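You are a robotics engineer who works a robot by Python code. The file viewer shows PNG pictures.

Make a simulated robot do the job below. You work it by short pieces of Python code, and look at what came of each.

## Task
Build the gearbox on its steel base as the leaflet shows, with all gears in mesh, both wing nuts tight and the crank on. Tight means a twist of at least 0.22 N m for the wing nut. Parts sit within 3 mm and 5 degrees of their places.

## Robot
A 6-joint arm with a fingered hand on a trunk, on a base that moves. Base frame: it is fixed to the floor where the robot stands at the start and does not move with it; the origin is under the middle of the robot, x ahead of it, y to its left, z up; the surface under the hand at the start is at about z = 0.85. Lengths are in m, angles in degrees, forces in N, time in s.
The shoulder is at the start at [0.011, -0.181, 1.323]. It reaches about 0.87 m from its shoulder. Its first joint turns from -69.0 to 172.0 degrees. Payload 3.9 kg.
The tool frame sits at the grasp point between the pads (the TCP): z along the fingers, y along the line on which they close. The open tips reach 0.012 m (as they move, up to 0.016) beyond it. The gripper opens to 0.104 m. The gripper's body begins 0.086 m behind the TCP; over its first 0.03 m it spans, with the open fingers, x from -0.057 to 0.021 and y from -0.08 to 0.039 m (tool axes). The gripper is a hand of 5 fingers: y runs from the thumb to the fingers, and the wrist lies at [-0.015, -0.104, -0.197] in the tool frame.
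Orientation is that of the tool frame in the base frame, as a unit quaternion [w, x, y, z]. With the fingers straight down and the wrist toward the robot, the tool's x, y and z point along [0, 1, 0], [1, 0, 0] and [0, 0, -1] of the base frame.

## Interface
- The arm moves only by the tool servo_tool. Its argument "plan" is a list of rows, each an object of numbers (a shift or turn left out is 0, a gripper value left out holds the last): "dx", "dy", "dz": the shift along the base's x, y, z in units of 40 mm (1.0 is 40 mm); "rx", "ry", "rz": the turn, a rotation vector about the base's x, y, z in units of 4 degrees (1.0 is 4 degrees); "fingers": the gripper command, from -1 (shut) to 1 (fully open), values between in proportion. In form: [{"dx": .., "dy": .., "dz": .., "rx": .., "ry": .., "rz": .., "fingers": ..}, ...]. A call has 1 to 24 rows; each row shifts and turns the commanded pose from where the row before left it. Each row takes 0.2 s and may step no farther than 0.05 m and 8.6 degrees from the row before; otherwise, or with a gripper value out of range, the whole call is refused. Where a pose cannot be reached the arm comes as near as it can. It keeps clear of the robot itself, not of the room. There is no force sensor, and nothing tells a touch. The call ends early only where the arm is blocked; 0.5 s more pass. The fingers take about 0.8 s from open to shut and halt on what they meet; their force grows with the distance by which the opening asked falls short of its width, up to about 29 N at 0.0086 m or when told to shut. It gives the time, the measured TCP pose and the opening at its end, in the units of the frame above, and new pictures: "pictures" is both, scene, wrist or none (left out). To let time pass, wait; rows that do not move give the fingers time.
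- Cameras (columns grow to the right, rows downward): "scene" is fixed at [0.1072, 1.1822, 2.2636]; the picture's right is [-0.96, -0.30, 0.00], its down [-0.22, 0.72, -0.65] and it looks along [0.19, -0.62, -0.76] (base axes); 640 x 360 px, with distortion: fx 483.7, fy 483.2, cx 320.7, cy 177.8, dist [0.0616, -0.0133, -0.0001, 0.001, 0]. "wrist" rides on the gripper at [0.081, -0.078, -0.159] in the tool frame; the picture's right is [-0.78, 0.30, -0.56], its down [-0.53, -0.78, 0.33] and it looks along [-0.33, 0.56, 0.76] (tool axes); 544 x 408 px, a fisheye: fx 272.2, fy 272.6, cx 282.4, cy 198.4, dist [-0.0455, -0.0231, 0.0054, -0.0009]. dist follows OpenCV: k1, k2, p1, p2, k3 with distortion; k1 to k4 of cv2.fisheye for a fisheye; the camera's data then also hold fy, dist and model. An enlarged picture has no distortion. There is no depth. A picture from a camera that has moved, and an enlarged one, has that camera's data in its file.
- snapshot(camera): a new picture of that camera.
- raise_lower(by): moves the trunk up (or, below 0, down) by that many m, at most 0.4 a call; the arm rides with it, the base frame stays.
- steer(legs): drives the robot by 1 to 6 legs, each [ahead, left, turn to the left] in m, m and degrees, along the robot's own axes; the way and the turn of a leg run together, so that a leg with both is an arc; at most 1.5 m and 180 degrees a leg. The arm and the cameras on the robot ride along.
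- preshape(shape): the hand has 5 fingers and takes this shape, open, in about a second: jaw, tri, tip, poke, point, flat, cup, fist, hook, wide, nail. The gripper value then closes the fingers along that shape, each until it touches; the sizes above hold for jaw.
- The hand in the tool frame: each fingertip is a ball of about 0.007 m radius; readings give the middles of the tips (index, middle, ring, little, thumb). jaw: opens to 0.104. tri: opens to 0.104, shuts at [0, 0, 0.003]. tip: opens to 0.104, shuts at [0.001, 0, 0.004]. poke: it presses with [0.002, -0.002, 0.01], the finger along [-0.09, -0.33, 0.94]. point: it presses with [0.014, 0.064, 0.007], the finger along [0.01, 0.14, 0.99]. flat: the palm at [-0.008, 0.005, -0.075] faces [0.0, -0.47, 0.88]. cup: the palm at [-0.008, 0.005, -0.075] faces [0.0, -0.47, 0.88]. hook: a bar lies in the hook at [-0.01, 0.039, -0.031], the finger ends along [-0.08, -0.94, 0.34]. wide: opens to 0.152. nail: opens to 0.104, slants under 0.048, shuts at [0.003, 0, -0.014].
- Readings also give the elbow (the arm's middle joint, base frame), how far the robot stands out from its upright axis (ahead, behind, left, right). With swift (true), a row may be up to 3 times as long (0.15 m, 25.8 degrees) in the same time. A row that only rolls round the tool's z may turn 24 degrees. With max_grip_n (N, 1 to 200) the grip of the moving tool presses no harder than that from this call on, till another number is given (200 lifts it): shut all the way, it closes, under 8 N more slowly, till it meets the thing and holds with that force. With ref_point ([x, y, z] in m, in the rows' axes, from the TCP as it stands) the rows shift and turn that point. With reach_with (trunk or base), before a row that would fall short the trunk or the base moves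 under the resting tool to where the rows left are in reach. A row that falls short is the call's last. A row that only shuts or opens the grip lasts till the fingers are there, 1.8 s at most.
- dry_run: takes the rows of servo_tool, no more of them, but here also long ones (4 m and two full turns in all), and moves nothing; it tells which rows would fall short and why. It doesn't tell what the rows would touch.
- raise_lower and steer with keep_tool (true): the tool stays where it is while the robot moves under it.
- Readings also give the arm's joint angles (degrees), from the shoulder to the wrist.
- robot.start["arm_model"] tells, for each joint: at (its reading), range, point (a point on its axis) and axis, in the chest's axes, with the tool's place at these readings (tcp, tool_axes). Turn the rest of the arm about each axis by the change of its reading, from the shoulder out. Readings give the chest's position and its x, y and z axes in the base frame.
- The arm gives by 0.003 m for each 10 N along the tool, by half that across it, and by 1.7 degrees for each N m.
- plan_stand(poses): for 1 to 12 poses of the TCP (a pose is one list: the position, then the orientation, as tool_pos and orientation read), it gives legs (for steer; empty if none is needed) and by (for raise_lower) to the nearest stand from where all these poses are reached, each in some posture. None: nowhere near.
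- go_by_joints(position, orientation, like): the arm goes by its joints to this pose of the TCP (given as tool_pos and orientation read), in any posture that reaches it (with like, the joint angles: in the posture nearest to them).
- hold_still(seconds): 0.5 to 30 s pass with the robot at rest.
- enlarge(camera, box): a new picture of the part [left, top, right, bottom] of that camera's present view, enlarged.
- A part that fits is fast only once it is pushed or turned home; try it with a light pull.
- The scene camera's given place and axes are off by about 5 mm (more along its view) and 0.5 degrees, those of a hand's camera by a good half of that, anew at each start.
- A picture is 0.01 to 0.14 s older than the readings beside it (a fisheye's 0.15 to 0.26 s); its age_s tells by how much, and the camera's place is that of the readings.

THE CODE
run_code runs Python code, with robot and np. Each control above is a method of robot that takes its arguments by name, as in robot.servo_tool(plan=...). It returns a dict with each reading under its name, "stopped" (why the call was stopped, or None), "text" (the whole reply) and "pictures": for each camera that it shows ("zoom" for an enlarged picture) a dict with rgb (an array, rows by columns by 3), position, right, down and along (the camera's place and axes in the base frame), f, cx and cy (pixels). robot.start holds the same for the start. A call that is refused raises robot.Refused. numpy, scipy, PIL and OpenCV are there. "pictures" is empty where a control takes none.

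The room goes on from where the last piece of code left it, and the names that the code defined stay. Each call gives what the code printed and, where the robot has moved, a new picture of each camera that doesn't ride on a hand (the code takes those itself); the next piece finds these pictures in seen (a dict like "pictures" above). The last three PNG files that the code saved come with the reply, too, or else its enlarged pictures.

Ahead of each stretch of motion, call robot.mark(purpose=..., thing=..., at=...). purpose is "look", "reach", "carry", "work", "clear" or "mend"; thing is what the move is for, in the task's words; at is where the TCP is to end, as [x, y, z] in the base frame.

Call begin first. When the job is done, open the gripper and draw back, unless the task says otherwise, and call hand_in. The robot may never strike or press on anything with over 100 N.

Request:
begin()

```text
The code runs in /workdir/runs/start0.
time: 0.0
tool_pos: [0.3862, -0.1507, 1.0664]
orientation: [0.0, 0.707, 0.707, 0.0]
width: 0.1033
shape: jaw
fingertips: [[0.0052, 0.058, 0.0025], [-0.0113, 0.0583, 0.0036], [-0.0277, 0.0588, -0.0002], [-0.0427, 0.0567, -0.0189], [0.0007, -0.0583, 0.0026]]
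joint angles: [15.9, 18.1, 0.0, 136.8, -161.7, 113.4, -165.8]
elbow: [0.1239, -0.2813, 1.0277]
trunk travel left (down, up): [-0.425, 0.032]
robot x, y, heading: [0.0016, -0.0009, 0.1]
stands out: [0.463, 0.284, 0.284, 0.35]
chest position: [-0.0286, -0.0032, 1.3228]
chest axes: [[1.0, 0.0, -0.0039], [0.0, 1.0, 0.0023], [0.0039, -0.0023, 1.0]]
at 0 s; pictures: scene
```

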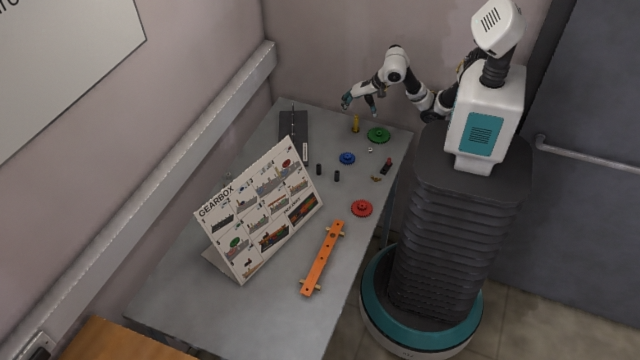

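```python
import numpy as np, cv2
from PIL import Image
print(robot.start.keys())
for k,v in robot.start.items():
    if k!='pictures': print(k, v)
def save(p,name):
    Image.fromarray(p['rgb']).save(name)
r=robot.enlarge(camera='scene', box=[185,125,335,295])
print(r['text'])
p=r['pictures']['zoom']; print({k:(v if k!='rgb' else v.shape) for k,v in p.items()})
save(p,'leaf.png')
r=robot.enlarge(camera='scene', box=[265,90,415,200])
save(r['pictures']['zoom'],'parts.png')
r=robot.snapshot(camera='wrist')
p=r['pictures']['wrist']; print({k:(v if k!='rgb' else v.shape) for k,v in p.items()})
save(p,'w.png')
```

```text
dict_keys(['stopped', 'text', 'time', 'tool_pos', 'orientation', 'width', 'shape', 'fingertips', 'joint angles', 'elbow', 'trunk travel left (down, up)', 'robot x, y, heading', 'stands out', 'chest position', 'chest axes', 'pictures', 'arm_model'])
stopped None
text time: 0.0
tool_pos: [0.3862, -0.1507, 1.0664]
orientation: [0.0, 0.707, 0.707, 0.0]
width: 0.1033
shape: jaw
fingertips: [[0.0052, 0.058, 0.0025], [-0.0113, 0.0583, 0.0036], [-0.0277, 0.0588, -0.0002], [-0.0427, 0.0567, -0.0189], [0.0007, -0.0583, 0.0026]]
joint angles: [15.9, 18.1, 0.0, 136.8, -161.7, 113.4, -165.8]
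elbow: [0.1239, -0.2813, 1.0277]
trunk travel left (down, up): [-0.425, 0.032]
robot x, y, heading: [0.0016, -0.0009, 0.1]
stands out: [0.463, 0.284, 0.284, 0.35]
chest position: [-0.0286, -0.0032, 1.3228]
chest axes: [[1.0, 0.0, -0.0039], [0.0, 1.0, 0.0023], [0.0039, -0.0023, 1.0]]
time 0.0
tool_pos [0.3862, -0.1507, 1.0664]
orientation [0.0, 0.707, 0.707, 0.0]
width 0.1033
shape jaw
fingertips [[0.0052, 0.058, 0.0025], [-0.0113, 0.0583, 0.0036], [-0.0277, 0.0588, -0.0002], [-0.0427, 0.0567, -0.0189], [0.0007, -0.0583, 0.0026]]
joint angles [15.9, 18.1, 0.0, 136.8, -161.7, 113.4, -165.8]
elbow [0.1239, -0.2813, 1.0277]
trunk travel left (down, up) [-0.425, 0.032]
robot x, y, heading [0.0016, -0.0009, 0.1]
stands out [0.463, 0.284, 0.284, 0.35]
chest position [-0.0286, -0.0032, 1.3228]
chest axes [[1.0, 0.0, -0.0039], [0.0, 1.0, 0.0023], [0.0039, -0.0023, 1.0]]
arm_model {'at': [15.91, 18.13, 0.0, 136.79, -161.72, 113.42, -165.8], 'range': [[-66.0, 170.0], [-23.0, 147.0], [0.0, 0.0], [2.0, 144.0], [-164.0, 164.0], [-115.0, 115.0], [-172.0, 172.0]], 'point': [[0.0395, -0.1085, 0.0013], [0.0395, -0.1782, 0.0015], [0.0654, -0.2093, -0.0892], [0.1545, -0.2819, -0.2925], [0.2262, -0.2661, -0.2224], [0.3107, -0.1591, -0.056], [0.3439, -0.1594, -0.0998]], 'axis': [[0.0, -1.0, 0.0023], [-0.9616, -0.0006, -0.2745], [0.0, 0.0, 0.0], [-0.0854, -0.9497, 0.3014], [0.4682, 0.2288, 0.8535], [-0.1947, 0.9689, -0.1529], [0.6047, -0.0041, -0.7964]], 'slides': [False, False, False, False, False, False, False], 'tcp': [0.4159, -0.1451, -0.2529], 'tool_axes': [[0.0007, 1.0, -0.0047], [1.0, -0.0007, 0.0036], [0.0036, -0.0047, -1.0]]}
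2.11 times; it has an f, cx and cy of its own
{'position': array([0.1072, 1.1822, 2.2636]), 'right': array([-0.9551, -0.2964,  0.    ]), 'down': array([-0.2242,  0.7225, -0.654 ]), 'along': array([ 0.1939, -0.6247, -0.7565]), 'f': 1021.6, 'cx': 447.5, 'cy': 111.4, 'age_s': 0.068, 'rgb': (358, 640, 3)}
{'position': array([ 0.3088, -0.0685,  1.2247]), 'right': array([ 0.2947, -0.7762,  0.5574]), 'down': array([-0.7776, -0.5338, -0.3323]), 'along': array([ 0.5555, -0.3355, -0.7609]), 'f': 272.2, 'cx': 282.4, 'cy': 198.4, 'fy': 272.6, 'dist': array([-0.0455, -0.0231,  0.0054, -0.0009]), 'model': 'fisheye', 'age_s': 0.254, 'rgb': (408, 544, 3)}
at 0 s; pictures: leaf.png, parts.png, w.png
```

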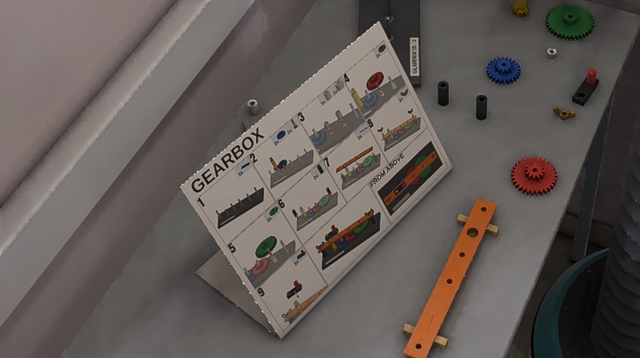

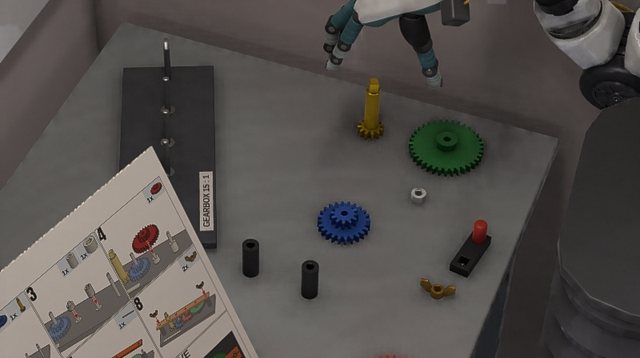

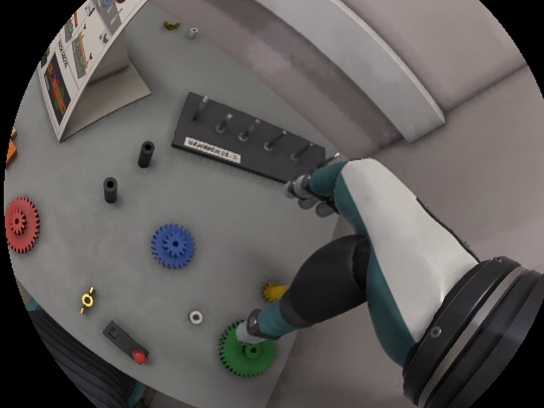

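```python
def cam(p): return {k:(v) for k,v in p.items() if k!='rgb'}
def ray(p,u,v):
    if p.get('model')=='fisheye':
        K=np.array([[p['f'],0,p['cx']],[0,p['fy'],p['cy']],[0,0,1]])
        x,y=cv2.fisheye.undistortPoints(np.array([[[u,v]]],float),K,np.array(p['dist'],float)).ravel()
    elif 'dist' in p and p['dist'] is not None:
        K=np.array([[p['f'],0,p['cx']],[0,p.get('fy',p['f']),p['cy']],[0,0,1]])
        x,y=cv2.undistortPoints(np.array([[[u,v]]],float),K,np.array(p['dist'],float)).ravel()
    else:
        x=(u-p['cx'])/p['f']; y=(v-p['cy'])/p['f']
    d=np.array(p['along'])+x*np.array(p['right'])+y*np.array(p['down'])
    return np.array(p['position']), d/np.linalg.norm(d)
def onz(p,u,v,z):
    o,d=ray(p,u,v); return o+d*(z-o[2])/d[2]
def proj(p,P):
    P=np.atleast_2d(np.array(P,float))-np.array(p['position'])
    Rm=np.array([p['right'],p['down'],p['along']])
    c=P@np.linalg.inv(Rm)
    if p.get('model')=='fisheye':
        r=np.hypot(c[:,0],c[:,1]); th=np.arctan2(r,c[:,2]); k=p['dist']
        td=th*(1+k[0]*th**2+k[1]*th**4+k[2]*th**6+k[3]*th**8)
        s=td/np.maximum(r,1e-9)
        return np.stack([p['cx']+p['f']*c[:,0]*s,p['cy']+p['fy']*c[:,1]*s],1)
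    x=c[:,0]/c[:,2]; y=c[:,1]/c[:,2]
    if 'dist' in p and p['dist'] is not None:
        k1,k2,p1,p2,k3=p['dist']; r2=x*x+y*y; s=1+k1*r2+k2*r2**2+k3*r2**3
        x,y=x*s+2*p1*x*y+p2*(r2+2*x*x), y*s+p1*(r2+2*y*y)+2*p2*x*y
    return np.stack([p['cx']+p['f']*x,p['cy']+p.get('fy',p['f'])*y],1)
S0=robot.start['pictures']['scene']; print(cam(S0))
Z0=robot.enlarge(camera='scene', box=[185,125,335,295])['pictures']['zoom']
# tiles at 6x
tiles=[]
for x0 in (190,265):
    for y0 in (130,170,210,235):
        tiles.append(robot.enlarge(camera='scene', box=[x0-10,y0,x0+96,y0+60])['pictures']['zoom'])
print(cam(tiles[0]),tiles[0]['rgb'].shape)
# corners of leaflet in Z0
cs=np.float32([[180,186],[379,21],[453,166],[280,338]])
W,H=1500,1060
Hm=cv2.getPerspectiveTransform(np.float32([[0,0],[W,0],[W,H],[0,H]]),cs)
gx,gy=np.meshgrid(np.arange(W),np.arange(H))
pts=cv2.perspectiveTransform(np.stack([gx,gy],-1).reshape(-1,1,2).astype(np.float32),Hm).reshape(-1,2)
dirs=np.array(Z0['along'])+((pts[:,0:1]-Z0['cx'])/Z0['f'])*np.array(Z0['right'])+((pts[:,1:2]-Z0['cy'])/Z0['f'])*np.array(Z0['down'])
acc=np.zeros((H,W,3));ws=np.zeros((H,W,1))
for t in tiles:
    uv=proj(t,dirs+np.array(t['position'])).reshape(H,W,2).astype(np.float32)
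    im=cv2.remap(t['rgb'],uv[...,0],uv[...,1],cv2.INTER_CUBIC).astype(float)
    m=((uv[...,0]>2)&(uv[...,0]<t['rgb'].shape[1]-3)&(uv[...,1]>2)&(uv[...,1]<t['rgb'].shape[0]-3))[...,None]
    acc+=im*m; ws+=m
out=acc/np.maximum(ws,1); out=np.clip(out*1.5,0,255).astype(np.uint8)
Image.fromarray(out).save('leafr.png')
```

```text
{'position': array([0.1072, 1.1822, 2.2636]), 'right': array([-0.9551, -0.2964,  0.    ]), 'down': array([-0.2242,  0.7225, -0.654 ]), 'along': array([ 0.1939, -0.6247, -0.7565]), 'f': 483.7, 'cx': 320.7, 'cy': 177.8, 'fy': 483.2, 'dist': array([ 0.0616, -0.0133, -0.0001,  0.001 ,  0.    ]), 'model': 'radial', 'age_s': 0.068}
{'position': array([0.1072, 1.1822, 2.2636]), 'right': array([-0.9551, -0.2964,  0.    ]), 'down': array([-0.2242,  0.7225, -0.654 ]), 'along': array([ 0.1939, -0.6247, -0.7565]), 'f': 2889.5, 'cx': 841.9, 'cy': 285.6, 'age_s': 0.068} (358, 640, 3)
at 0 s; pictures: leafr.png
```

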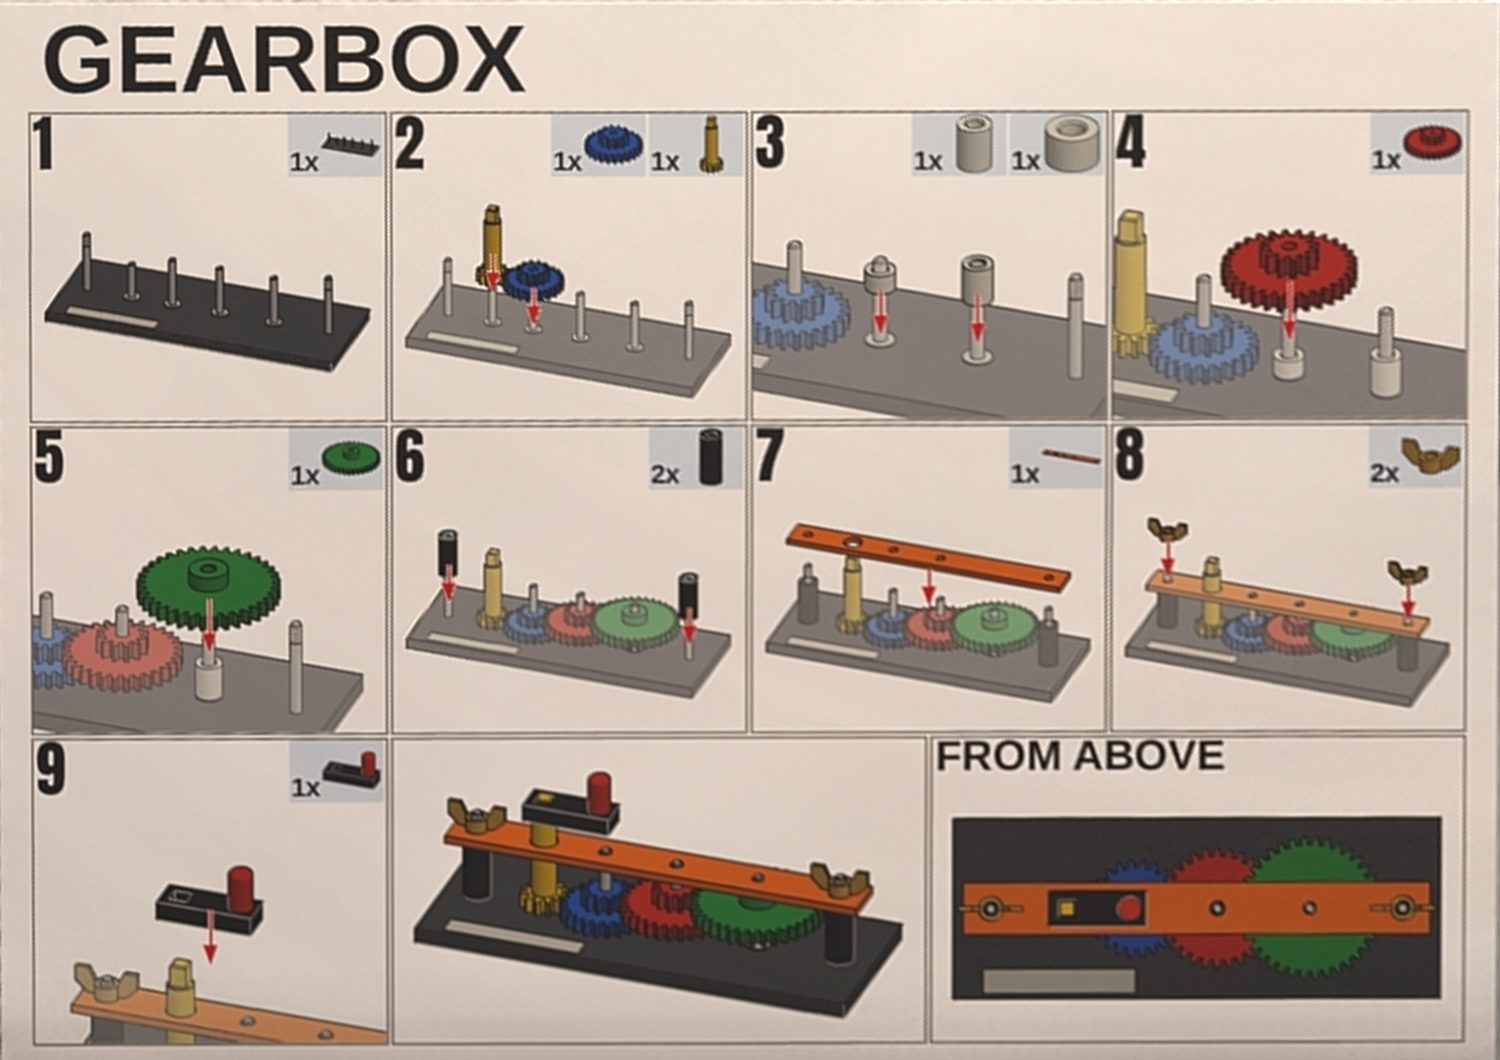

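```python
def Z(camera,box): return robot.enlarge(camera=camera, box=list(box))['pictures']['zoom']
def grid(ims,cols=2,scale=1,gain=1.3):
    ims=[i['rgb'] if isinstance(i,dict) else i for i in ims]
    h=max(i.shape[0] for i in ims); w=max(i.shape[1] for i in ims)
    rows=(len(ims)+cols-1)//cols
    G=np.zeros((rows*h,cols*w,3),np.uint8)
    for n,i in enumerate(ims):
        G[(n//cols)*h:(n//cols)*h+i.shape[0],(n%cols)*w:(n%cols)*w+i.shape[1]]=np.clip(i*gain,0,255)
    if scale!=1: G=cv2.resize(G,None,fx=scale,fy=scale,interpolation=cv2.INTER_CUBIC)
    return G
def sv(a,name): Image.fromarray(a).save(name)
SA=Z('scene',[245,98,351,158]); SB=Z('scene',[320,105,426,165]); SC=Z('scene',[300,145,406,205]); SD=Z('scene',[190,155,296,215])
sv(grid([SA,SB,SC,SD]),'a.png')
SE=Z('scene',[280,195,386,255]); SF=Z('scene',[270,245,376,305])
sv(grid([SE,SF]),'b.png')
W0=robot.snapshot(camera='wrist')['pictures']['wrist']
WA=Z('wrist',[165,80,345,215]); WB=Z('wrist',[140,0,230,68]); WC=Z('wrist',[60,255,220,375]); WD=Z('wrist',[130,210,310,385])
print(WA['rgb'].shape)
sv(grid([WA,WB,WC,WD]),'c.png')
```

```text
(544, 544, 3)
at 0 s; pictures: a.png, b.png, c.png
```

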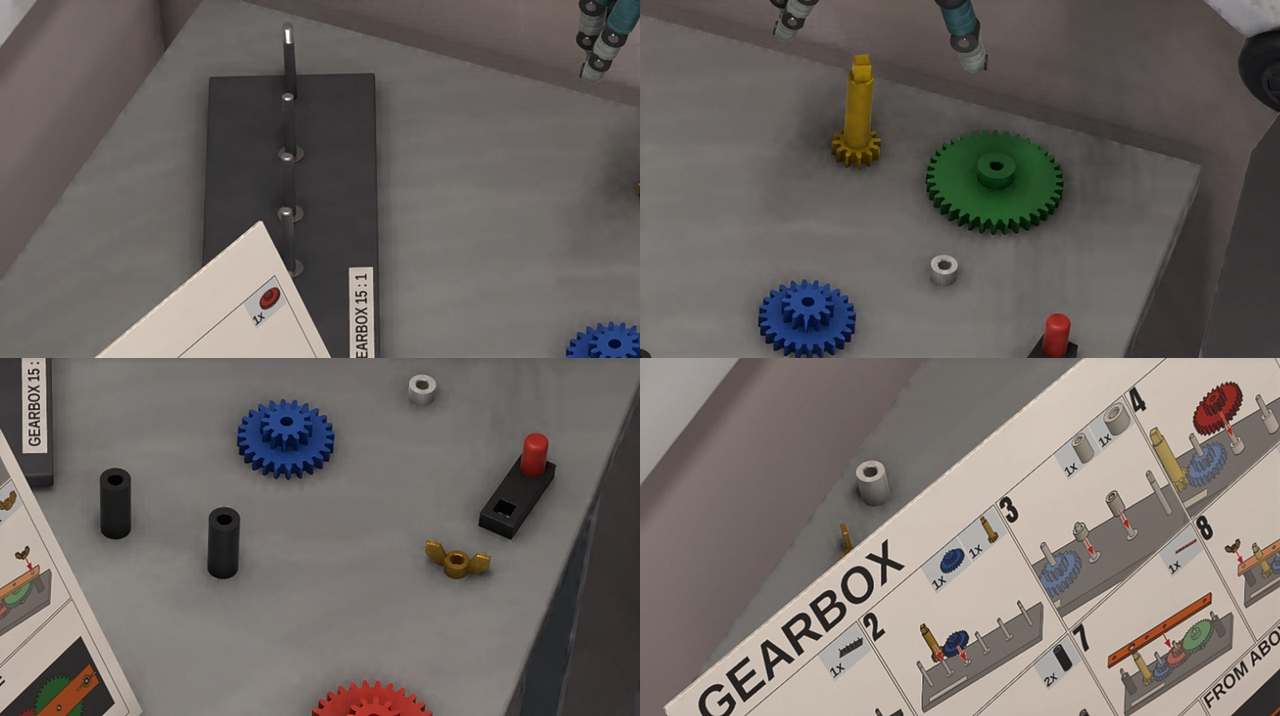

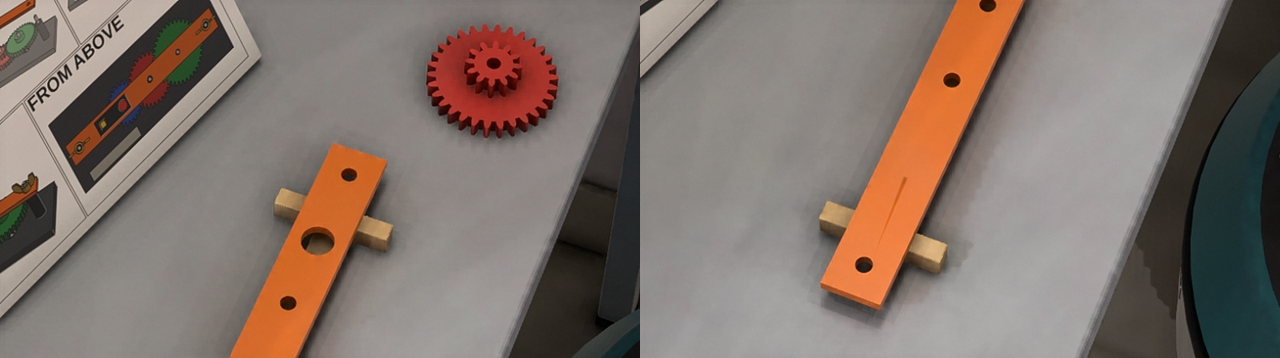

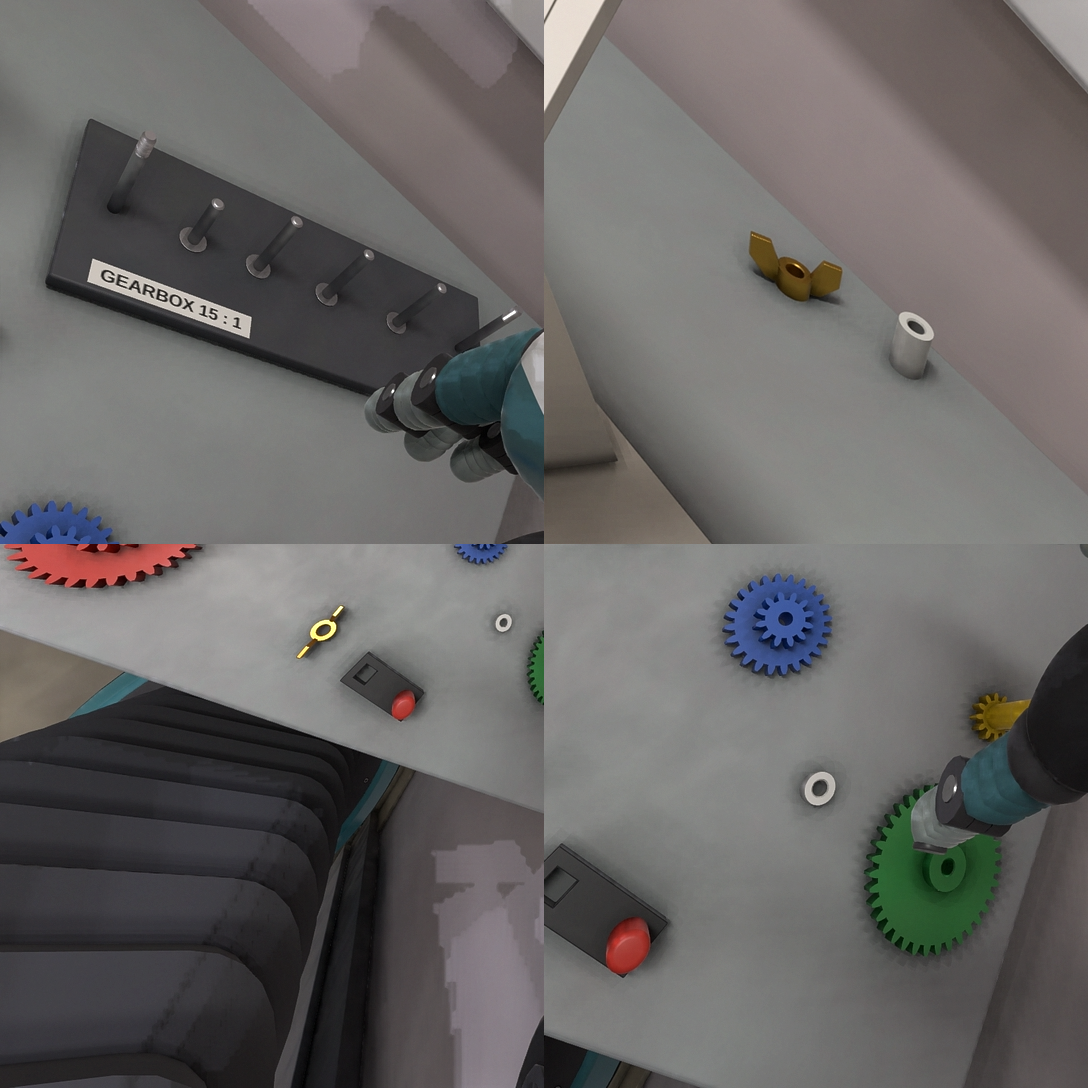

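```python
def tri(obs):
    A=np.zeros((3,3));b=np.zeros(3);rs=[]
    for p,u,v in obs:
        o,d=ray(p,u,v);M=np.eye(3)-np.outer(d,d);A+=M;b+=M@o;rs.append((o,M))
    X=np.linalg.solve(A,b)
    return X,[round(float(np.linalg.norm(M@(X-o))),4) for o,M in rs]
np.set_printoptions(precision=4,suppress=True,linewidth=160)
T={'blue top':[(SB,167,301),(WD,241,74)],
'short sp':[(SB,304,264),(WD,276,244)],
'green top':[(SB,356,166),(WD,404,323)],
'tall sp':[(SD,231,110),(WB,372,326)],
'nut1':[(SC,456,199),(WC,323,86)],
'crank knob':[(SC,536,81),(WC,404,164)],
'pin6top':[(SA,288,26),(WA,514,314)],
'pin5top':[(SA,288,96),(WA,441,287)],
'pin4top':[(SA,287,155),(WA,369,254)],
'pin3top':[(SA,286,212),(WA,297,220)],
'pin4bot':[(SA,291,213),(WA,326,294)],
'pin5bot':[(SA,291,154),(WA,397,322)],
}
for k,v in T.items(): print(k,*tri(v))
for k,(p,u,v,z) in {'red':(SE,494,64,.87),'bridge0':(SE,349,175,.87),'bridge1':(SE,318,240,.87),'bridge2':(SE,288,303,.87),'bridge5':(SF,224,264,.87),'b4':(SF,312,80,.87),'sl1':(SC,115,170,.85),'sl2':(SC,224,210,.85),'yel':(SB,216,148,.86),'nut2':(WB,251,272,.86),'p1':(WA,117,208,.86),'p2':(WA,193,240,.86),'p3':(WA,258,266,.86),'p4':(WA,326,294,.86),'p5':(WA,397,322,.86),'p6':(WA,461,348,.86),
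 'leafFL':(Z0,280,338,.85),'leafFR':(Z0,453,166,.85),'leafBL':(Z0,194,272,.85),'leafFRw':(W0,60,141,.85),'leafBRw':(W0,151,94,.85),'tablec':(S0,415,132,.85),'tablec2':(S0,279,96,.85),'t3':(S0,322,358,.85),'t4':(S0,123,315,.85)}.items(): print(k,onz(p,u,v,z))
```

```text
blue top [ 0.3996 -0.1016  0.8821] [0.0034, 0.0034]
short sp [ 0.3244 -0.1701  0.8714] [0.005, 0.005]
green top [ 0.311  -0.2638  0.8789] [0.0052, 0.0052]
tall sp [0.8066 0.1195 0.8754] [0.0001, 0.0001]
nut1 [ 0.2691 -0.0306  0.8656] [0.0051, 0.0051]
crank knob [ 0.2393 -0.1193  0.8933] [0.0058, 0.0058]
pin6top [ 0.6826 -0.2768  0.9332] [0.0034, 0.0034]
pin5top [ 0.662  -0.2175  0.9264] [0.0015, 0.0015]
pin4top [ 0.6434 -0.1624  0.9259] [0.001, 0.001]
pin3top [ 0.6273 -0.1129  0.9245] [0.0004, 0.0004]
pin4bot [ 0.6431 -0.1621  0.8731] [0.0001, 0.0001]
pin5bot [ 0.6629 -0.2183  0.8733] [0.0, 0.0]
red [0.2812 0.1147 0.87  ]
bridge0 [0.3428 0.2199 0.87  ]
bridge1 [0.3473 0.2694 0.87  ]
bridge2 [0.3515 0.3156 0.87  ]
bridge5 [0.3676 0.4902 0.87  ]
b4 [0.3563 0.3687 0.87  ]
sl1 [ 0.4841 -0.004   0.85  ]
sl2 [0.4066 0.008  0.85  ]
yel [ 0.4067 -0.2741  0.86  ]
nut2 [0.7955 0.1772 0.86  ]
p1 [ 0.6083 -0.0261  0.86  ]
p2 [ 0.6233 -0.0721  0.86  ]
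p3 [ 0.6385 -0.1153  0.86  ]
p4 [ 0.6555 -0.1655  0.86  ]
p5 [ 0.6764 -0.224   0.86  ]
p6 [ 0.6969 -0.2835  0.86  ]
leafFL [0.5788 0.5302 0.85  ]
leafFR [0.4229 0.1326 0.85  ]
leafBL [0.7581 0.4624 0.85  ]
leafFRw [0.4347 0.1438 0.85  ]
leafBRw [0.6072 0.0724 0.85  ]
tablec [ 0.1673 -0.345   0.85  ]
tablec2 [ 0.7942 -0.396   0.85  ]
t3 [0.2609 0.6751 0.85  ]
t4 [0.8842 0.7271 0.85  ]
at 0 s; pictures: none, as the robot has not moved
```

```python
SH=Z('scene',[320,35,480,135]); SH2=Z('scene',[330,65,436,125])
SW=Z('scene',[150,20,370,150]); SR=Z('scene',[350,100,600,360])
sv(grid([SH,SH2,SW,SR]),'a.png')
sv(grid([W0],1,2),'b.png')
print(robot.plan_stand(poses=[[0.80,0.12,0.87,0,0.707,0.707,0]]))
print(robot.plan_stand(poses=[[0.68,-0.27,0.95,0,0.707,0.707,0],[0.6,-0.03,0.87,0,0.707,0.707,0],[0.3,-0.26,0.87,0,0.707,0.707,0]]))
```

```text
{'stopped': None, 'text': 'legs: [[0.075, 0.075, 0.0], [0.0, 0.0, 30.0]]\nby: -0.2', 'legs': [[0.075, 0.075, 0.0], [0.0, 0.0, 30.0]], 'by': -0.2, 'pictures': {}}
{'stopped': None, 'text': 'legs: None\nby: None', 'legs': None, 'by': None, 'pictures': {}}
at 0 s; pictures: scene, a.png, b.png
```

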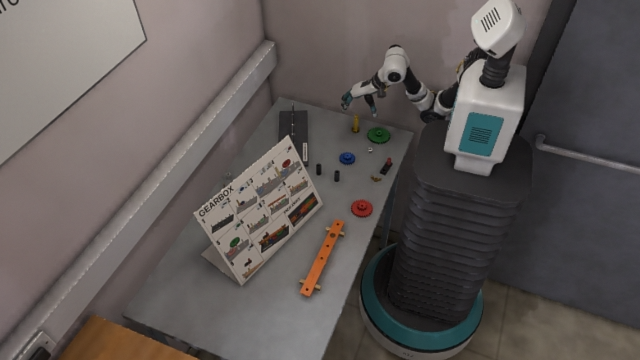

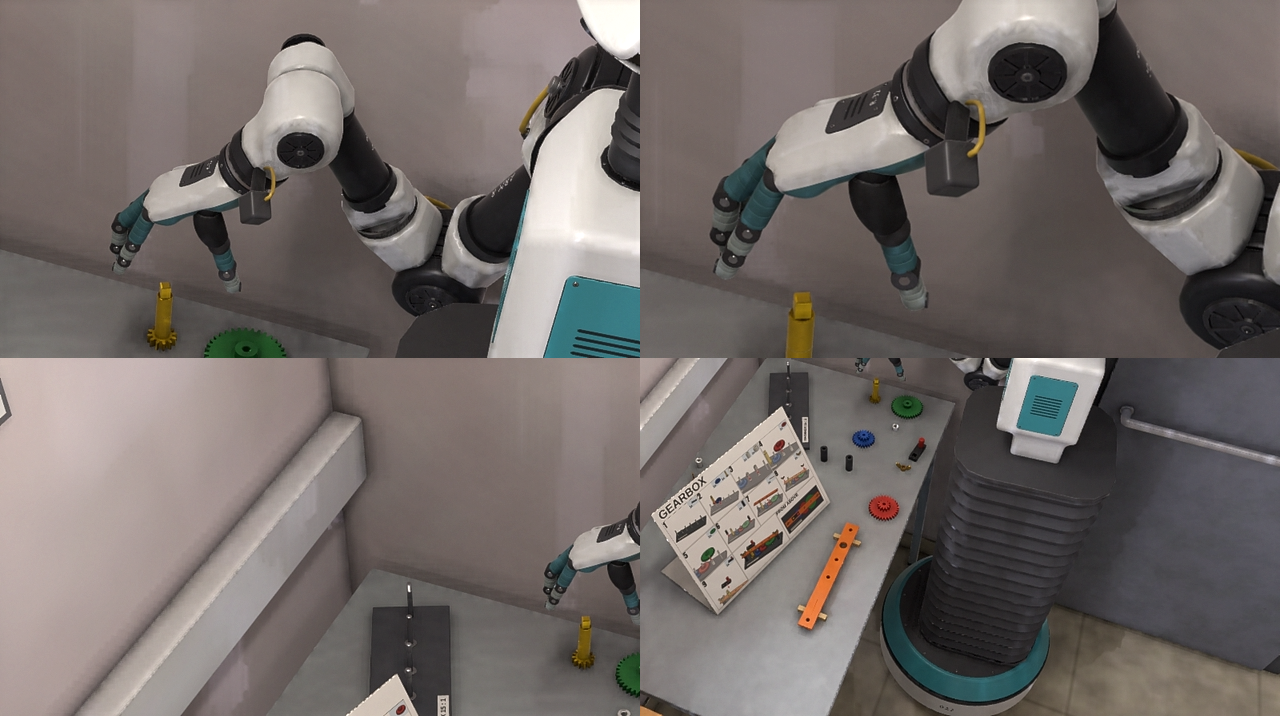

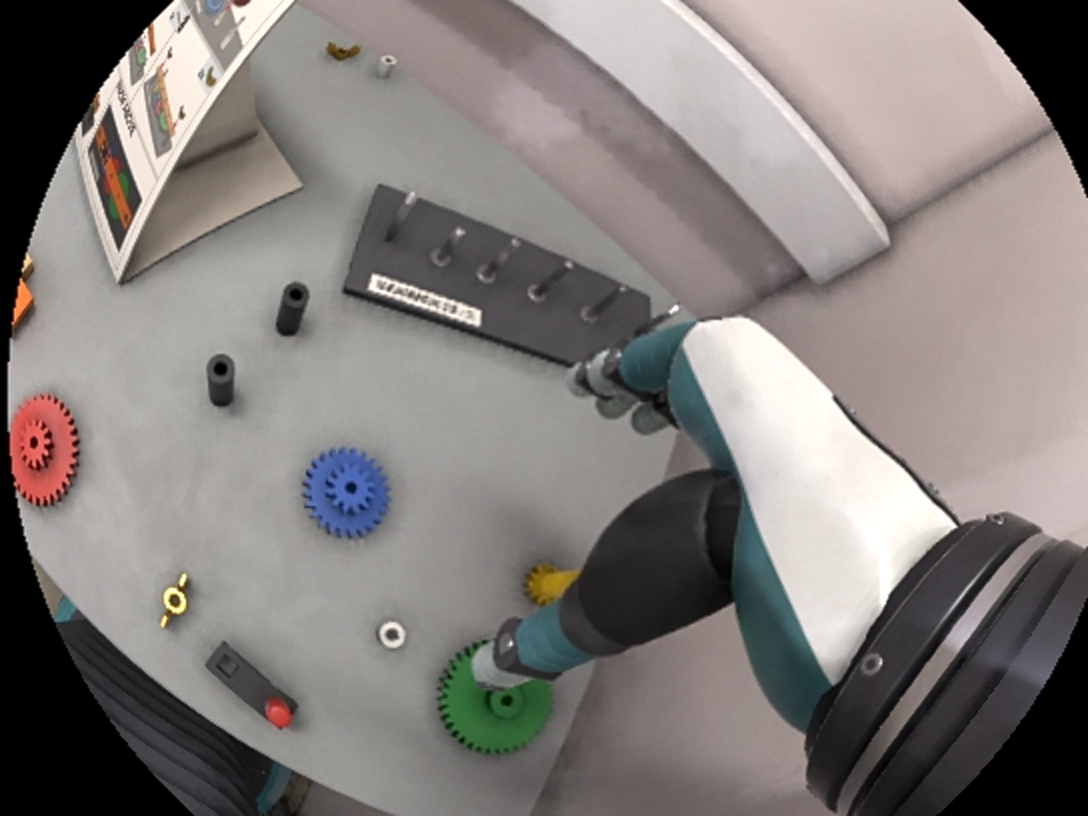

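```python
from scipy.spatial.transform import Rotation as Rot
from scipy.optimize import least_squares
AM=robot.start['arm_model']
q0=np.array(AM['at']); PT=np.array(AM['point']); AX=np.array(AM['axis']); RG=np.array(AM['range'])
tcp0=np.array(AM['tcp']); R0c=np.array(AM['tool_axes']).T
U,_,Vt=np.linalg.svd(R0c); R0c=U@Vt
def q2R(q): return Rot.from_quat([q[1],q[2],q[3],q[0]]).as_matrix()
def R2q(R):
    x,y,z,w=Rot.from_matrix(R).as_quat(); return [w,x,y,z]
ST=dict(robot.start)
def chest(st=None):
    st=st or ST
    return np.array(st['chest position']), np.array(st['chest axes']).T
def rod(a,t):
    K=np.array([[0,-a[2],a[1]],[a[2],0,-a[0]],[-a[1],a[0],0]]); return np.eye(3)+np.sin(t)*K+(1-np.cos(t))*K@K
AXn=AX/np.maximum(np.linalg.norm(AX,axis=1,keepdims=True),1e-9)
def fk(q,ch=None,full=False):
    cp,cR=ch if ch is not None else chest()
    R=cR.copy();t=cp.copy();pts=[];axs=[]
    for i in range(7):
        pts.append(R@PT[i]+t); axs.append(R@AXn[i])
        if i==2: continue
        Ri=rod(AXn[i],np.radians(q[i]-q0[i]))
        t=t+R@(PT[i]-Ri@PT[i]); R=R@Ri
    if full: return R@tcp0+t,R@R0c,np.array(pts),np.array(axs)
    return R@tcp0+t,R@R0c
IDX=[0,1,3,4,5,6]
def ik(p,R,qi=None,ch=None,lim=True,it=60):
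    q=np.array(qi if qi is not None else ST['joint angles'],float)
    for _ in range(it):
        pp,RR,pts,axs=fk(q,ch,True)
        e=np.r_[p-pp,0.25*Rot.from_matrix(R@RR.T).as_rotvec()]
        if np.linalg.norm(e)<2e-5: break
        J=np.array([np.r_[np.cross(axs[i],pp-pts[i]),0.25*axs[i]] for i in IDX]).T
        dq=J.T@np.linalg.solve(J@J.T+1e-5*np.eye(6),e)
        m=np.abs(dq).max()
        if m>0.3: dq*=0.3/m
        q[IDX]+=np.degrees(dq)
        if lim: q=np.clip(q,RG[:,0],RG[:,1])
    return q,np.linalg.norm(e)
Rdown=np.array([[0,1,0],[1,0,0],[0,0,-1.]]).T
def Rz(d): return rod([0,0,1],np.radians(d))
def Rx(d): return rod([1,0,0],np.radians(d))
def Ry(d): return rod([0,1,0],np.radians(d))
def RY(yaw): return Rz(yaw)@Rdown
print(fk(q0))
for name,p in {'yellow':[.40,-.27,.91],'blue':[.40,-.10,.88],'green':[.31,-.26,.88],'short':[.325,-.17,.87],'red':[.28,.11,.88],'crank':[.25,-.1,.87],'nut1':[.27,-.03,.87],'bridge':[.355,.35,.87],'pin1':[.6,-.03,.93],'pin3':[.627,-.11,.93],'pin6':[.68,-.277,.93],'tall':[.8,.12,.87]}.items():
    print(name)
    for yaw in (-60,-30,0,30,60,90):
        q,e=ik(np.array(p),RY(yaw),q0,lim=False)
        print('  ',yaw,np.round(q,0),round(e,3),'OK' if e<1e-3 and np.all(q>=RG[:,0]-.01) and np.all(q<=RG[:,1]+.01) else '')
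```

```text
(array([ 0.3863, -0.1477,  1.0679]), array([[ 0.0007,  1.    , -0.0003],
       [ 1.    , -0.0007, -0.0024],
       [-0.0024, -0.0003, -1.    ]]))
yellow
   -60 [   2.   16.    0.  120. -196.  103. -124.] 0.0 
   -30 [  -3.   31.    0.  120. -172.   85. -138.] 0.0 
   0 [  -6.   43.    0.  114. -147.   66. -162.] 0.0 OK
   30 [  -4.   46.    0.  102. -120.   60. -205.] 0.0 
   60 [   4.   41.    0.   89. -106.   76. -243.] 0.0 
   90 [  16.   35.    0.   77. -110.   98. -273.] 0.0 
blue
   -60 [  -4.  -29.    0.  115. -238.   82. -135.] 0.0 
   -30 [  -8.  -18.    0.  120. -211.   76. -160.] 0.0 
   0 [  -6.   -1.    0.  118. -181.   75. -181.] 0.0 
   30 [  -2.   10.    0.  110. -154.   74. -206.] 0.0 
   60 [   5.   13.    0.   99. -136.   83. -236.] 0.0 
   90 [  14.   11.    0.   86. -132.   99. -264.] 0.0 
green
   -60 [ -15.   18.    0.  131. -197.   99. -118.] 0.0 
   -30 [ -21.   36.    0.  131. -175.   80. -128.] 0.0 
   0 [ -25.   52.    0.  125. -153.   56. -147.] 0.0 OK
   30 [ -25.   57.    0.  113. -120.   42. -196.] 0.0 
   60 [ -17.   50.    0.  102.  -99.   60. -242.] 0.0 
   90 [  -4.   42.    0.   92. -101.   87. -270.] 0.0 
short
   -60 [ -16.  -15.    0.  129. -223.   86. -135.] 0.0 
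   -30 [ -19.    3.    0.  131. -196.   80. -150.] 0.0 
   0 [ -19.   22.    0.  127. -167.   69. -166.] 0.0 
   30 [ -16.   31.    0.  117. -139.   62. -198.] 0.0 
   60 [  -9.   31.    0.  106. -120.   72. -235.] 0.0 
   90 [   0.   26.    0.   96. -117.   93. -264.] 0.0 
red
   -60 [ -57. -108.    0.   89. -363.   32.  -52.] 0.037 
   -30 [ -51. -101.    0.   94. -383.   13.  -53.] 0.068 
   0 [ -63.  -81.    0.  108. -165.   13. -274.] 0.067 
   30 [ -59.  -83.    0.  117. -174.   43. -292.] 0.009 
   60 [ -25.  -42.    0.  117. -180.   79. -263.] 0.0 
   90 [ -11.  -31.    0.  108. -174.   99. -275.] 0.0 
crank
   -60 [ -43.  -57.    0.  135. -238.   45. -148.] 0.0 
   -30 [ -42.  -31.    0.  138. -208.   55. -171.] 0.0 
   0 [ -36.   -2.    0.  137. -181.   64. -182.] 0.0 
   30 [ -29.   16.    0.  130. -153.   65. -202.] 0.0 
   60 [ -21.   20.    0.  121. -132.   74. -232.] 0.0 
   90 [ -12.   17.    0.  113. -126.   94. -259.] 0.0 
nut1
   -60 [ -56.  -94.    0.  126. -266.    9. -140.] 0.034 
   -30 [ -52.  -64.    0.  129. -206.   27. -198.] 0.0 
   0 [ -39.  -32.    0.  132. -189.   54. -206.] 0.0 
   30 [ -28.  -10.    0.  128. -167.   70. -218.] 0.0 
   60 [ -18.   -0.    0.  121. -149.   83. -239.] 0.0 
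   90 [  -8.    0.    0.  111. -142.  100. -262.] 0.0 
bridge
   -60 [  52.  -50.    0.   10. -238.  115.  -52.] 0.199 
   -30 [  35.  -56.    0.   23. -263.   81.  -88.] 0.069 
   0 [   5.  -62.    0.   54. -270.   48. -135.] 0.0 
   30 [  -4.  -59.    0.   67. -233.   38. -195.] 0.0 
   60 [   7.  -50.    0.   63. -202.   52. -231.] 0.0 
   90 [  25.  -42.    0.   44. -182.   64. -253.] 0.0 
pin1
   -60 [  43.  -21.    0.   60. -230.   90. -114.] 0.0 
   -30 [  33.  -18.    0.   76. -216.   78. -147.] 0.0 
   0 [  31.  -10.    0.   78. -191.   72. -178.] 0.0 
   30 [  34.   -3.    0.   69. -165.   71. -210.] 0.0 
   60 [  43.   -0.    0.   51. -148.   76. -243.] 0.0 
   90 [  66.    0.    0.    6. -142.   76. -281.] 0.0 
pin3
   -60 [  45.  -12.    0.   59. -222.   88. -118.] 0.0 
   -30 [  36.   -7.    0.   73. -205.   77. -149.] 0.0 
   0 [  35.    1.    0.   72. -179.   70. -180.] 0.0 
   30 [  39.    6.    0.   60. -155.   68. -215.] 0.0 
   60 [  50.    7.    0.   37. -140.   74. -252.] 0.0 
   90 [  62.    7.    0.   15. -141.   84. -283.] 0.027 
pin6
   -60 [  58.    6.    0.   34. -208.   72. -121.] 0.0 
   -30 [  48.   12.    0.   50. -186.   64. -155.] 0.0 
   0 [  49.   17.    0.   42. -160.   56. -195.] 0.0 
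   30 [  65.   19.    0.    6. -136.   51. -247.] 0.002 
   60 [  66.   19.    0.    7. -135.   73. -274.] 0.066 
   90 [  62.   18.    0.   18. -140.   97. -296.] 0.122 
tall
   -60 [  59.  -19.    0.   30. -221.   90.  -93.] 0.24 
   -30 [  63.  -18.    0.   20. -215.   64. -120.] 0.183 
   0 [  66.  -15.    0.   11. -197.   42. -157.] 0.15 
   30 [  66.  -11.    0.    7. -177.   38. -196.] 0.158 
   60 [  65.   -9.    0.    7. -161.   41. -235.] 0.179 
   90 [  66.   -7.    0.    7. -156.   56. -262.] 0.217
at 0 s; pictures: none, as the robot has not moved
```

```python
WE=Z('wrist',[340,60,480,200]); WF=Z('wrist',[20,0,170,150]); WG=Z('wrist',[200,200,400,400]); WH=Z('wrist',[5,150,125,270])
sv(grid([WE,WF,WG,WH]),'a.png')
SG=Z('scene',[220,30,326,110]); SI=Z('scene',[390,100,560,230]); SJ=Z('scene',[340,230,520,360]); SK=Z('scene',[480,120,640,330])
sv(grid([SG,SI,SJ,SK],gain=1.8),'b.png')
for p in ([.40,-.27,.91],[.31,-.26,.88],[.68,-.277,.93],[.6,-.03,.93],[.4,-.1,.88],[.28,.11,.88],[.355,.35,.87],[.79,.18,.87]):
    print(p,robot.plan_stand(poses=[p+[0,0.707,0.707,0]])['text'].replace('\n',' '))
```

```text
[0.4, -0.27, 0.91] legs: [] by: 0.0
[0.31, -0.26, 0.88] legs: [] by: 0.0
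[0.68, -0.277, 0.93] legs: [] by: -0.3
[0.6, -0.03, 0.93] legs: [[0.0, 0.0, 15.0]] by: -0.1
[0.4, -0.1, 0.88] legs: [[0.0, 0.075, 0.0]] by: -0.1
[0.28, 0.11, 0.88] legs: [[0.0, 0.3, 0.0]] by: 0.0
[0.355, 0.35, 0.87] legs: [[-0.15, 0.3, 0.0], [0.0, 0.0, 15.0]] by: 0.0
[0.79, 0.18, 0.87] legs: [[0.075, 0.15, 0.0], [0.0, 0.0, 15.0]] by: -0.3
at 0 s; pictures: scene, a.png, b.png
```

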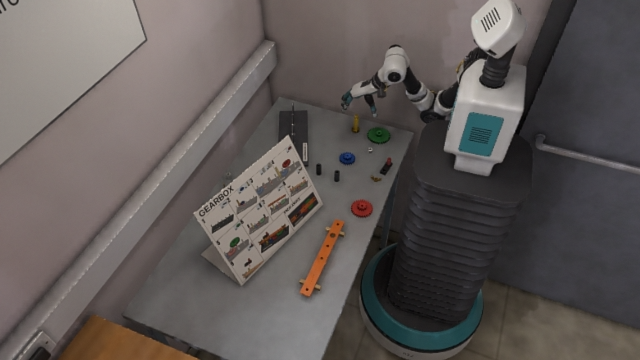

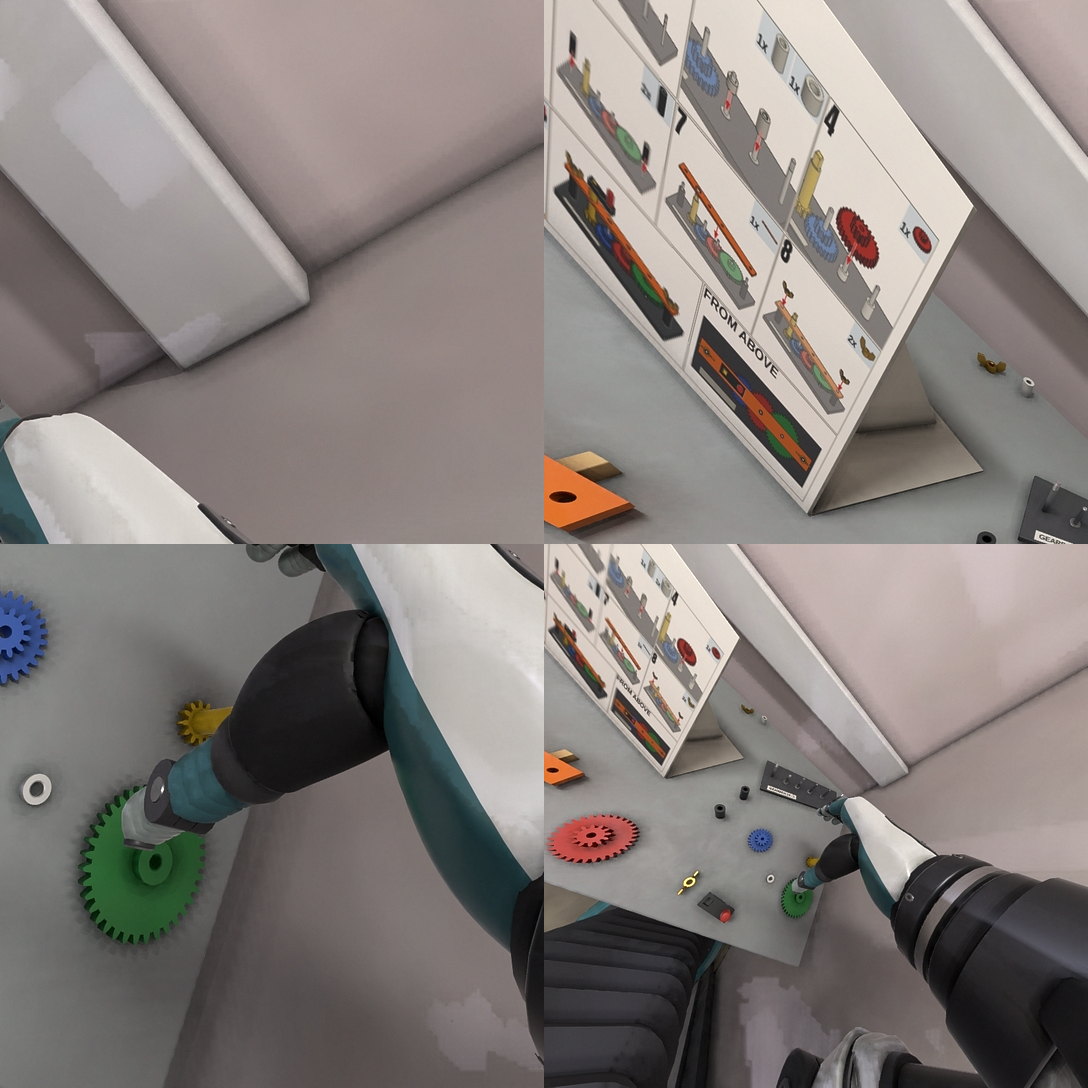

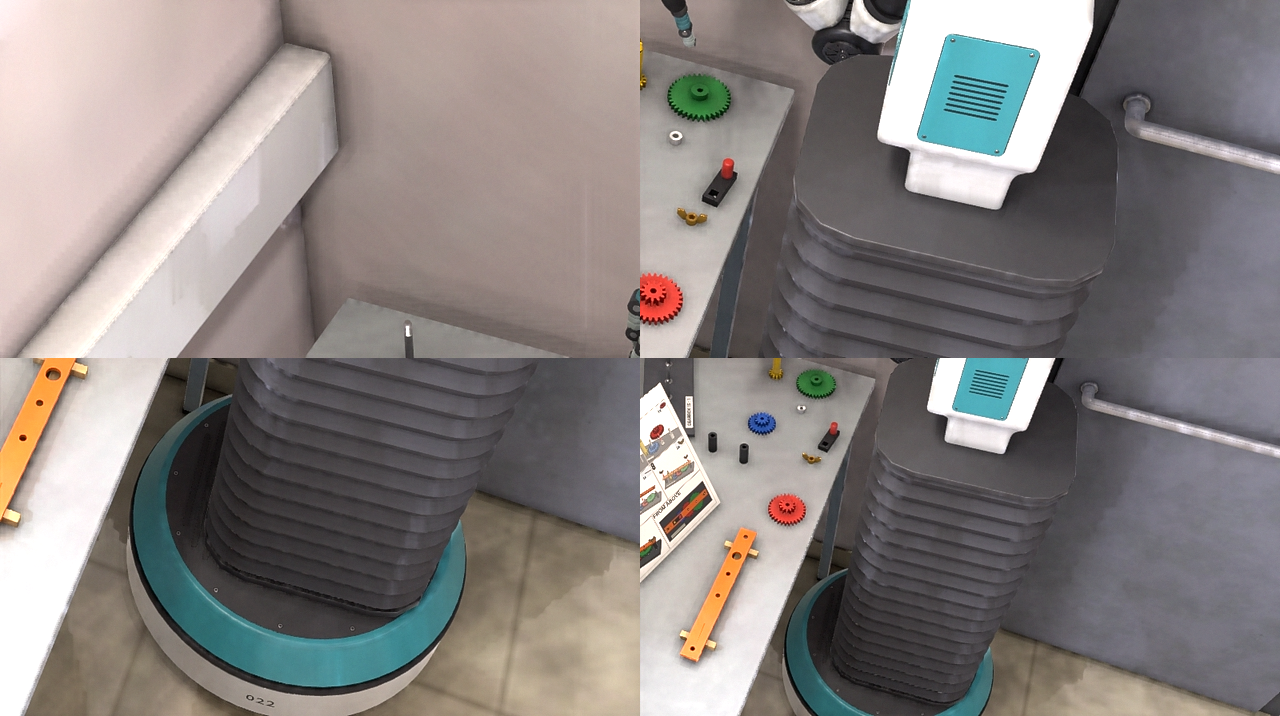

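```python
T2={'duct top front':[(SG,331,56),(WE,310,300)],
'duct bot front':[(SG,340,145),(WE,186,369)],
'leaf top right':[(SA,263,222),(WF,430,208)],
'leaf bot right':[(SE,261,60),(WF,266,513)],
'table FR':[(SB,560,166),(WH,256,421)],
'bridge hole0':[(SE,349,175),(WF,19,497)],
'red top':[(SE,494,64),(WH,47,290)],
}
for k,v in T2.items(): print(k,*tri(v))
for z in (1.0,1.05,1.1,1.15):
    print(z,[onz(SI,u,v,z)[:2] for u,v in [(170,120),(156,180),(170,222),(240,248),(390,280),(440,280),(468,262),(477,170),(470,120),(215,57)]])
for z in (.25,.3): print([onz(SJ,u,v,z)[:2] for u,v in [(206,170),(220,205),(395,258),(420,245),(130,170),(465,200),(290,305)]])
print('leg',onz(SJ,190,50,0),'door bottom',onz(SK,365,270,0),onz(SK,600,348,0))
print('leaf top left',onz(Z0,180,186,1.14))
for (u,v) in [(0,279),(204,0)]: print('back edge',onz(SA,u,v,.86))
print('front edge',onz(SC,510,355,.86),onz(SE,505,355,.86),onz(SF,440,355,.86),onz(WC,0,85,.86),onz(WC,543,265,.86))
print('back edge w',onz(WB,60,38,.86),onz(WB,540,487,.86))
print('leaf back', onz(WF,439,470,.86))
```

```text
duct top front [ 0.7988 -0.4123  1.1123] [0.0034, 0.0034]
duct bot front [ 0.7986 -0.4159  1.01  ] [0.0049, 0.0049]
leaf top right [0.5627 0.0835 1.1152] [0.0001, 0.0001]
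leaf bot right [0.4263 0.1408 0.8546] [0.0055, 0.0055]
table FR [ 0.1769 -0.3538  0.83  ] [0.0051, 0.0051]
bridge hole0 [0.3478 0.2199 0.8705] [0.0051, 0.0051]
red top [0.2871 0.1186 0.8742] [0.0064, 0.0064]
1.0 [array([ 0.1358, -0.1267]), array([ 0.1346, -0.014 ]), array([0.1055, 0.051 ]), array([0.0165, 0.0672]), array([-0.1621,  0.0637]), array([-0.2194,  0.046 ]), array([-0.2507,  0.0073]), array([-0.2571, -0.1538]), array([-0.2458, -0.2452]), array([ 0.0969, -0.2681])]
1.05 [array([ 0.1347, -0.0749]), array([0.1335, 0.0333]), array([0.1055, 0.0957]), array([0.0201, 0.1113]), array([-0.1515,  0.108 ]), array([-0.2065,  0.0909]), array([-0.2365,  0.0538]), array([-0.2427, -0.1009]), array([-0.2319, -0.1887]), array([ 0.0973, -0.2107])]
1.1 [array([ 0.1335, -0.0231]), array([0.1324, 0.0807]), array([0.1056, 0.1405]), array([0.0237, 0.1554]), array([-0.1408,  0.1523]), array([-0.1936,  0.1359]), array([-0.2223,  0.1003]), array([-0.2283, -0.048 ]), array([-0.2179, -0.1322]), array([ 0.0977, -0.1533])]
1.15 [array([0.1324, 0.0286]), array([0.1313, 0.128 ]), array([0.1057, 0.1853]), array([0.0273, 0.1996]), array([-0.1302,  0.1965]), array([-0.1806,  0.1808]), array([-0.2082,  0.1468]), array([-0.2139,  0.0048]), array([-0.2039, -0.0757]), array([ 0.0981, -0.0959])]
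[array([0.1278, 0.0817]), array([0.0931, 0.1363]), array([-0.1888,  0.1432]), array([-0.224 ,  0.1096]), array([0.2476, 0.1189]), array([-0.2853,  0.0097]), array([-0.0437,  0.2678])]
[array([0.1273, 0.1091]), array([0.0934, 0.1622]), array([-0.1814,  0.169 ]), array([-0.2158,  0.1362]), array([0.2442, 0.1453]), array([-0.2756,  0.0388]), array([-0.0399,  0.2905])]
leg [ 0.2156 -0.3025  0.    ] door bottom [-0.3577 -0.2897  0.    ] [-1.0177 -0.233   0.    ]
leaf top left [0.7046 0.4916 1.14  ]
back edge [ 0.8165 -0.055   0.86  ]
back edge [ 0.7865 -0.3716  0.86  ]
front edge [0.2046 0.0769 0.86  ] [0.2263 0.3063 0.86  ] [0.2454 0.5015 0.86  ] [0.2268 0.1119 0.86  ] [ 0.1915 -0.2939  0.86  ]
back edge w [0.8387 0.3027 0.86  ] [0.8176 0.0132 0.86  ]
leaf back [0.6017 0.0694 0.86  ]
at 0 s; pictures: none, as the robot has not moved
```

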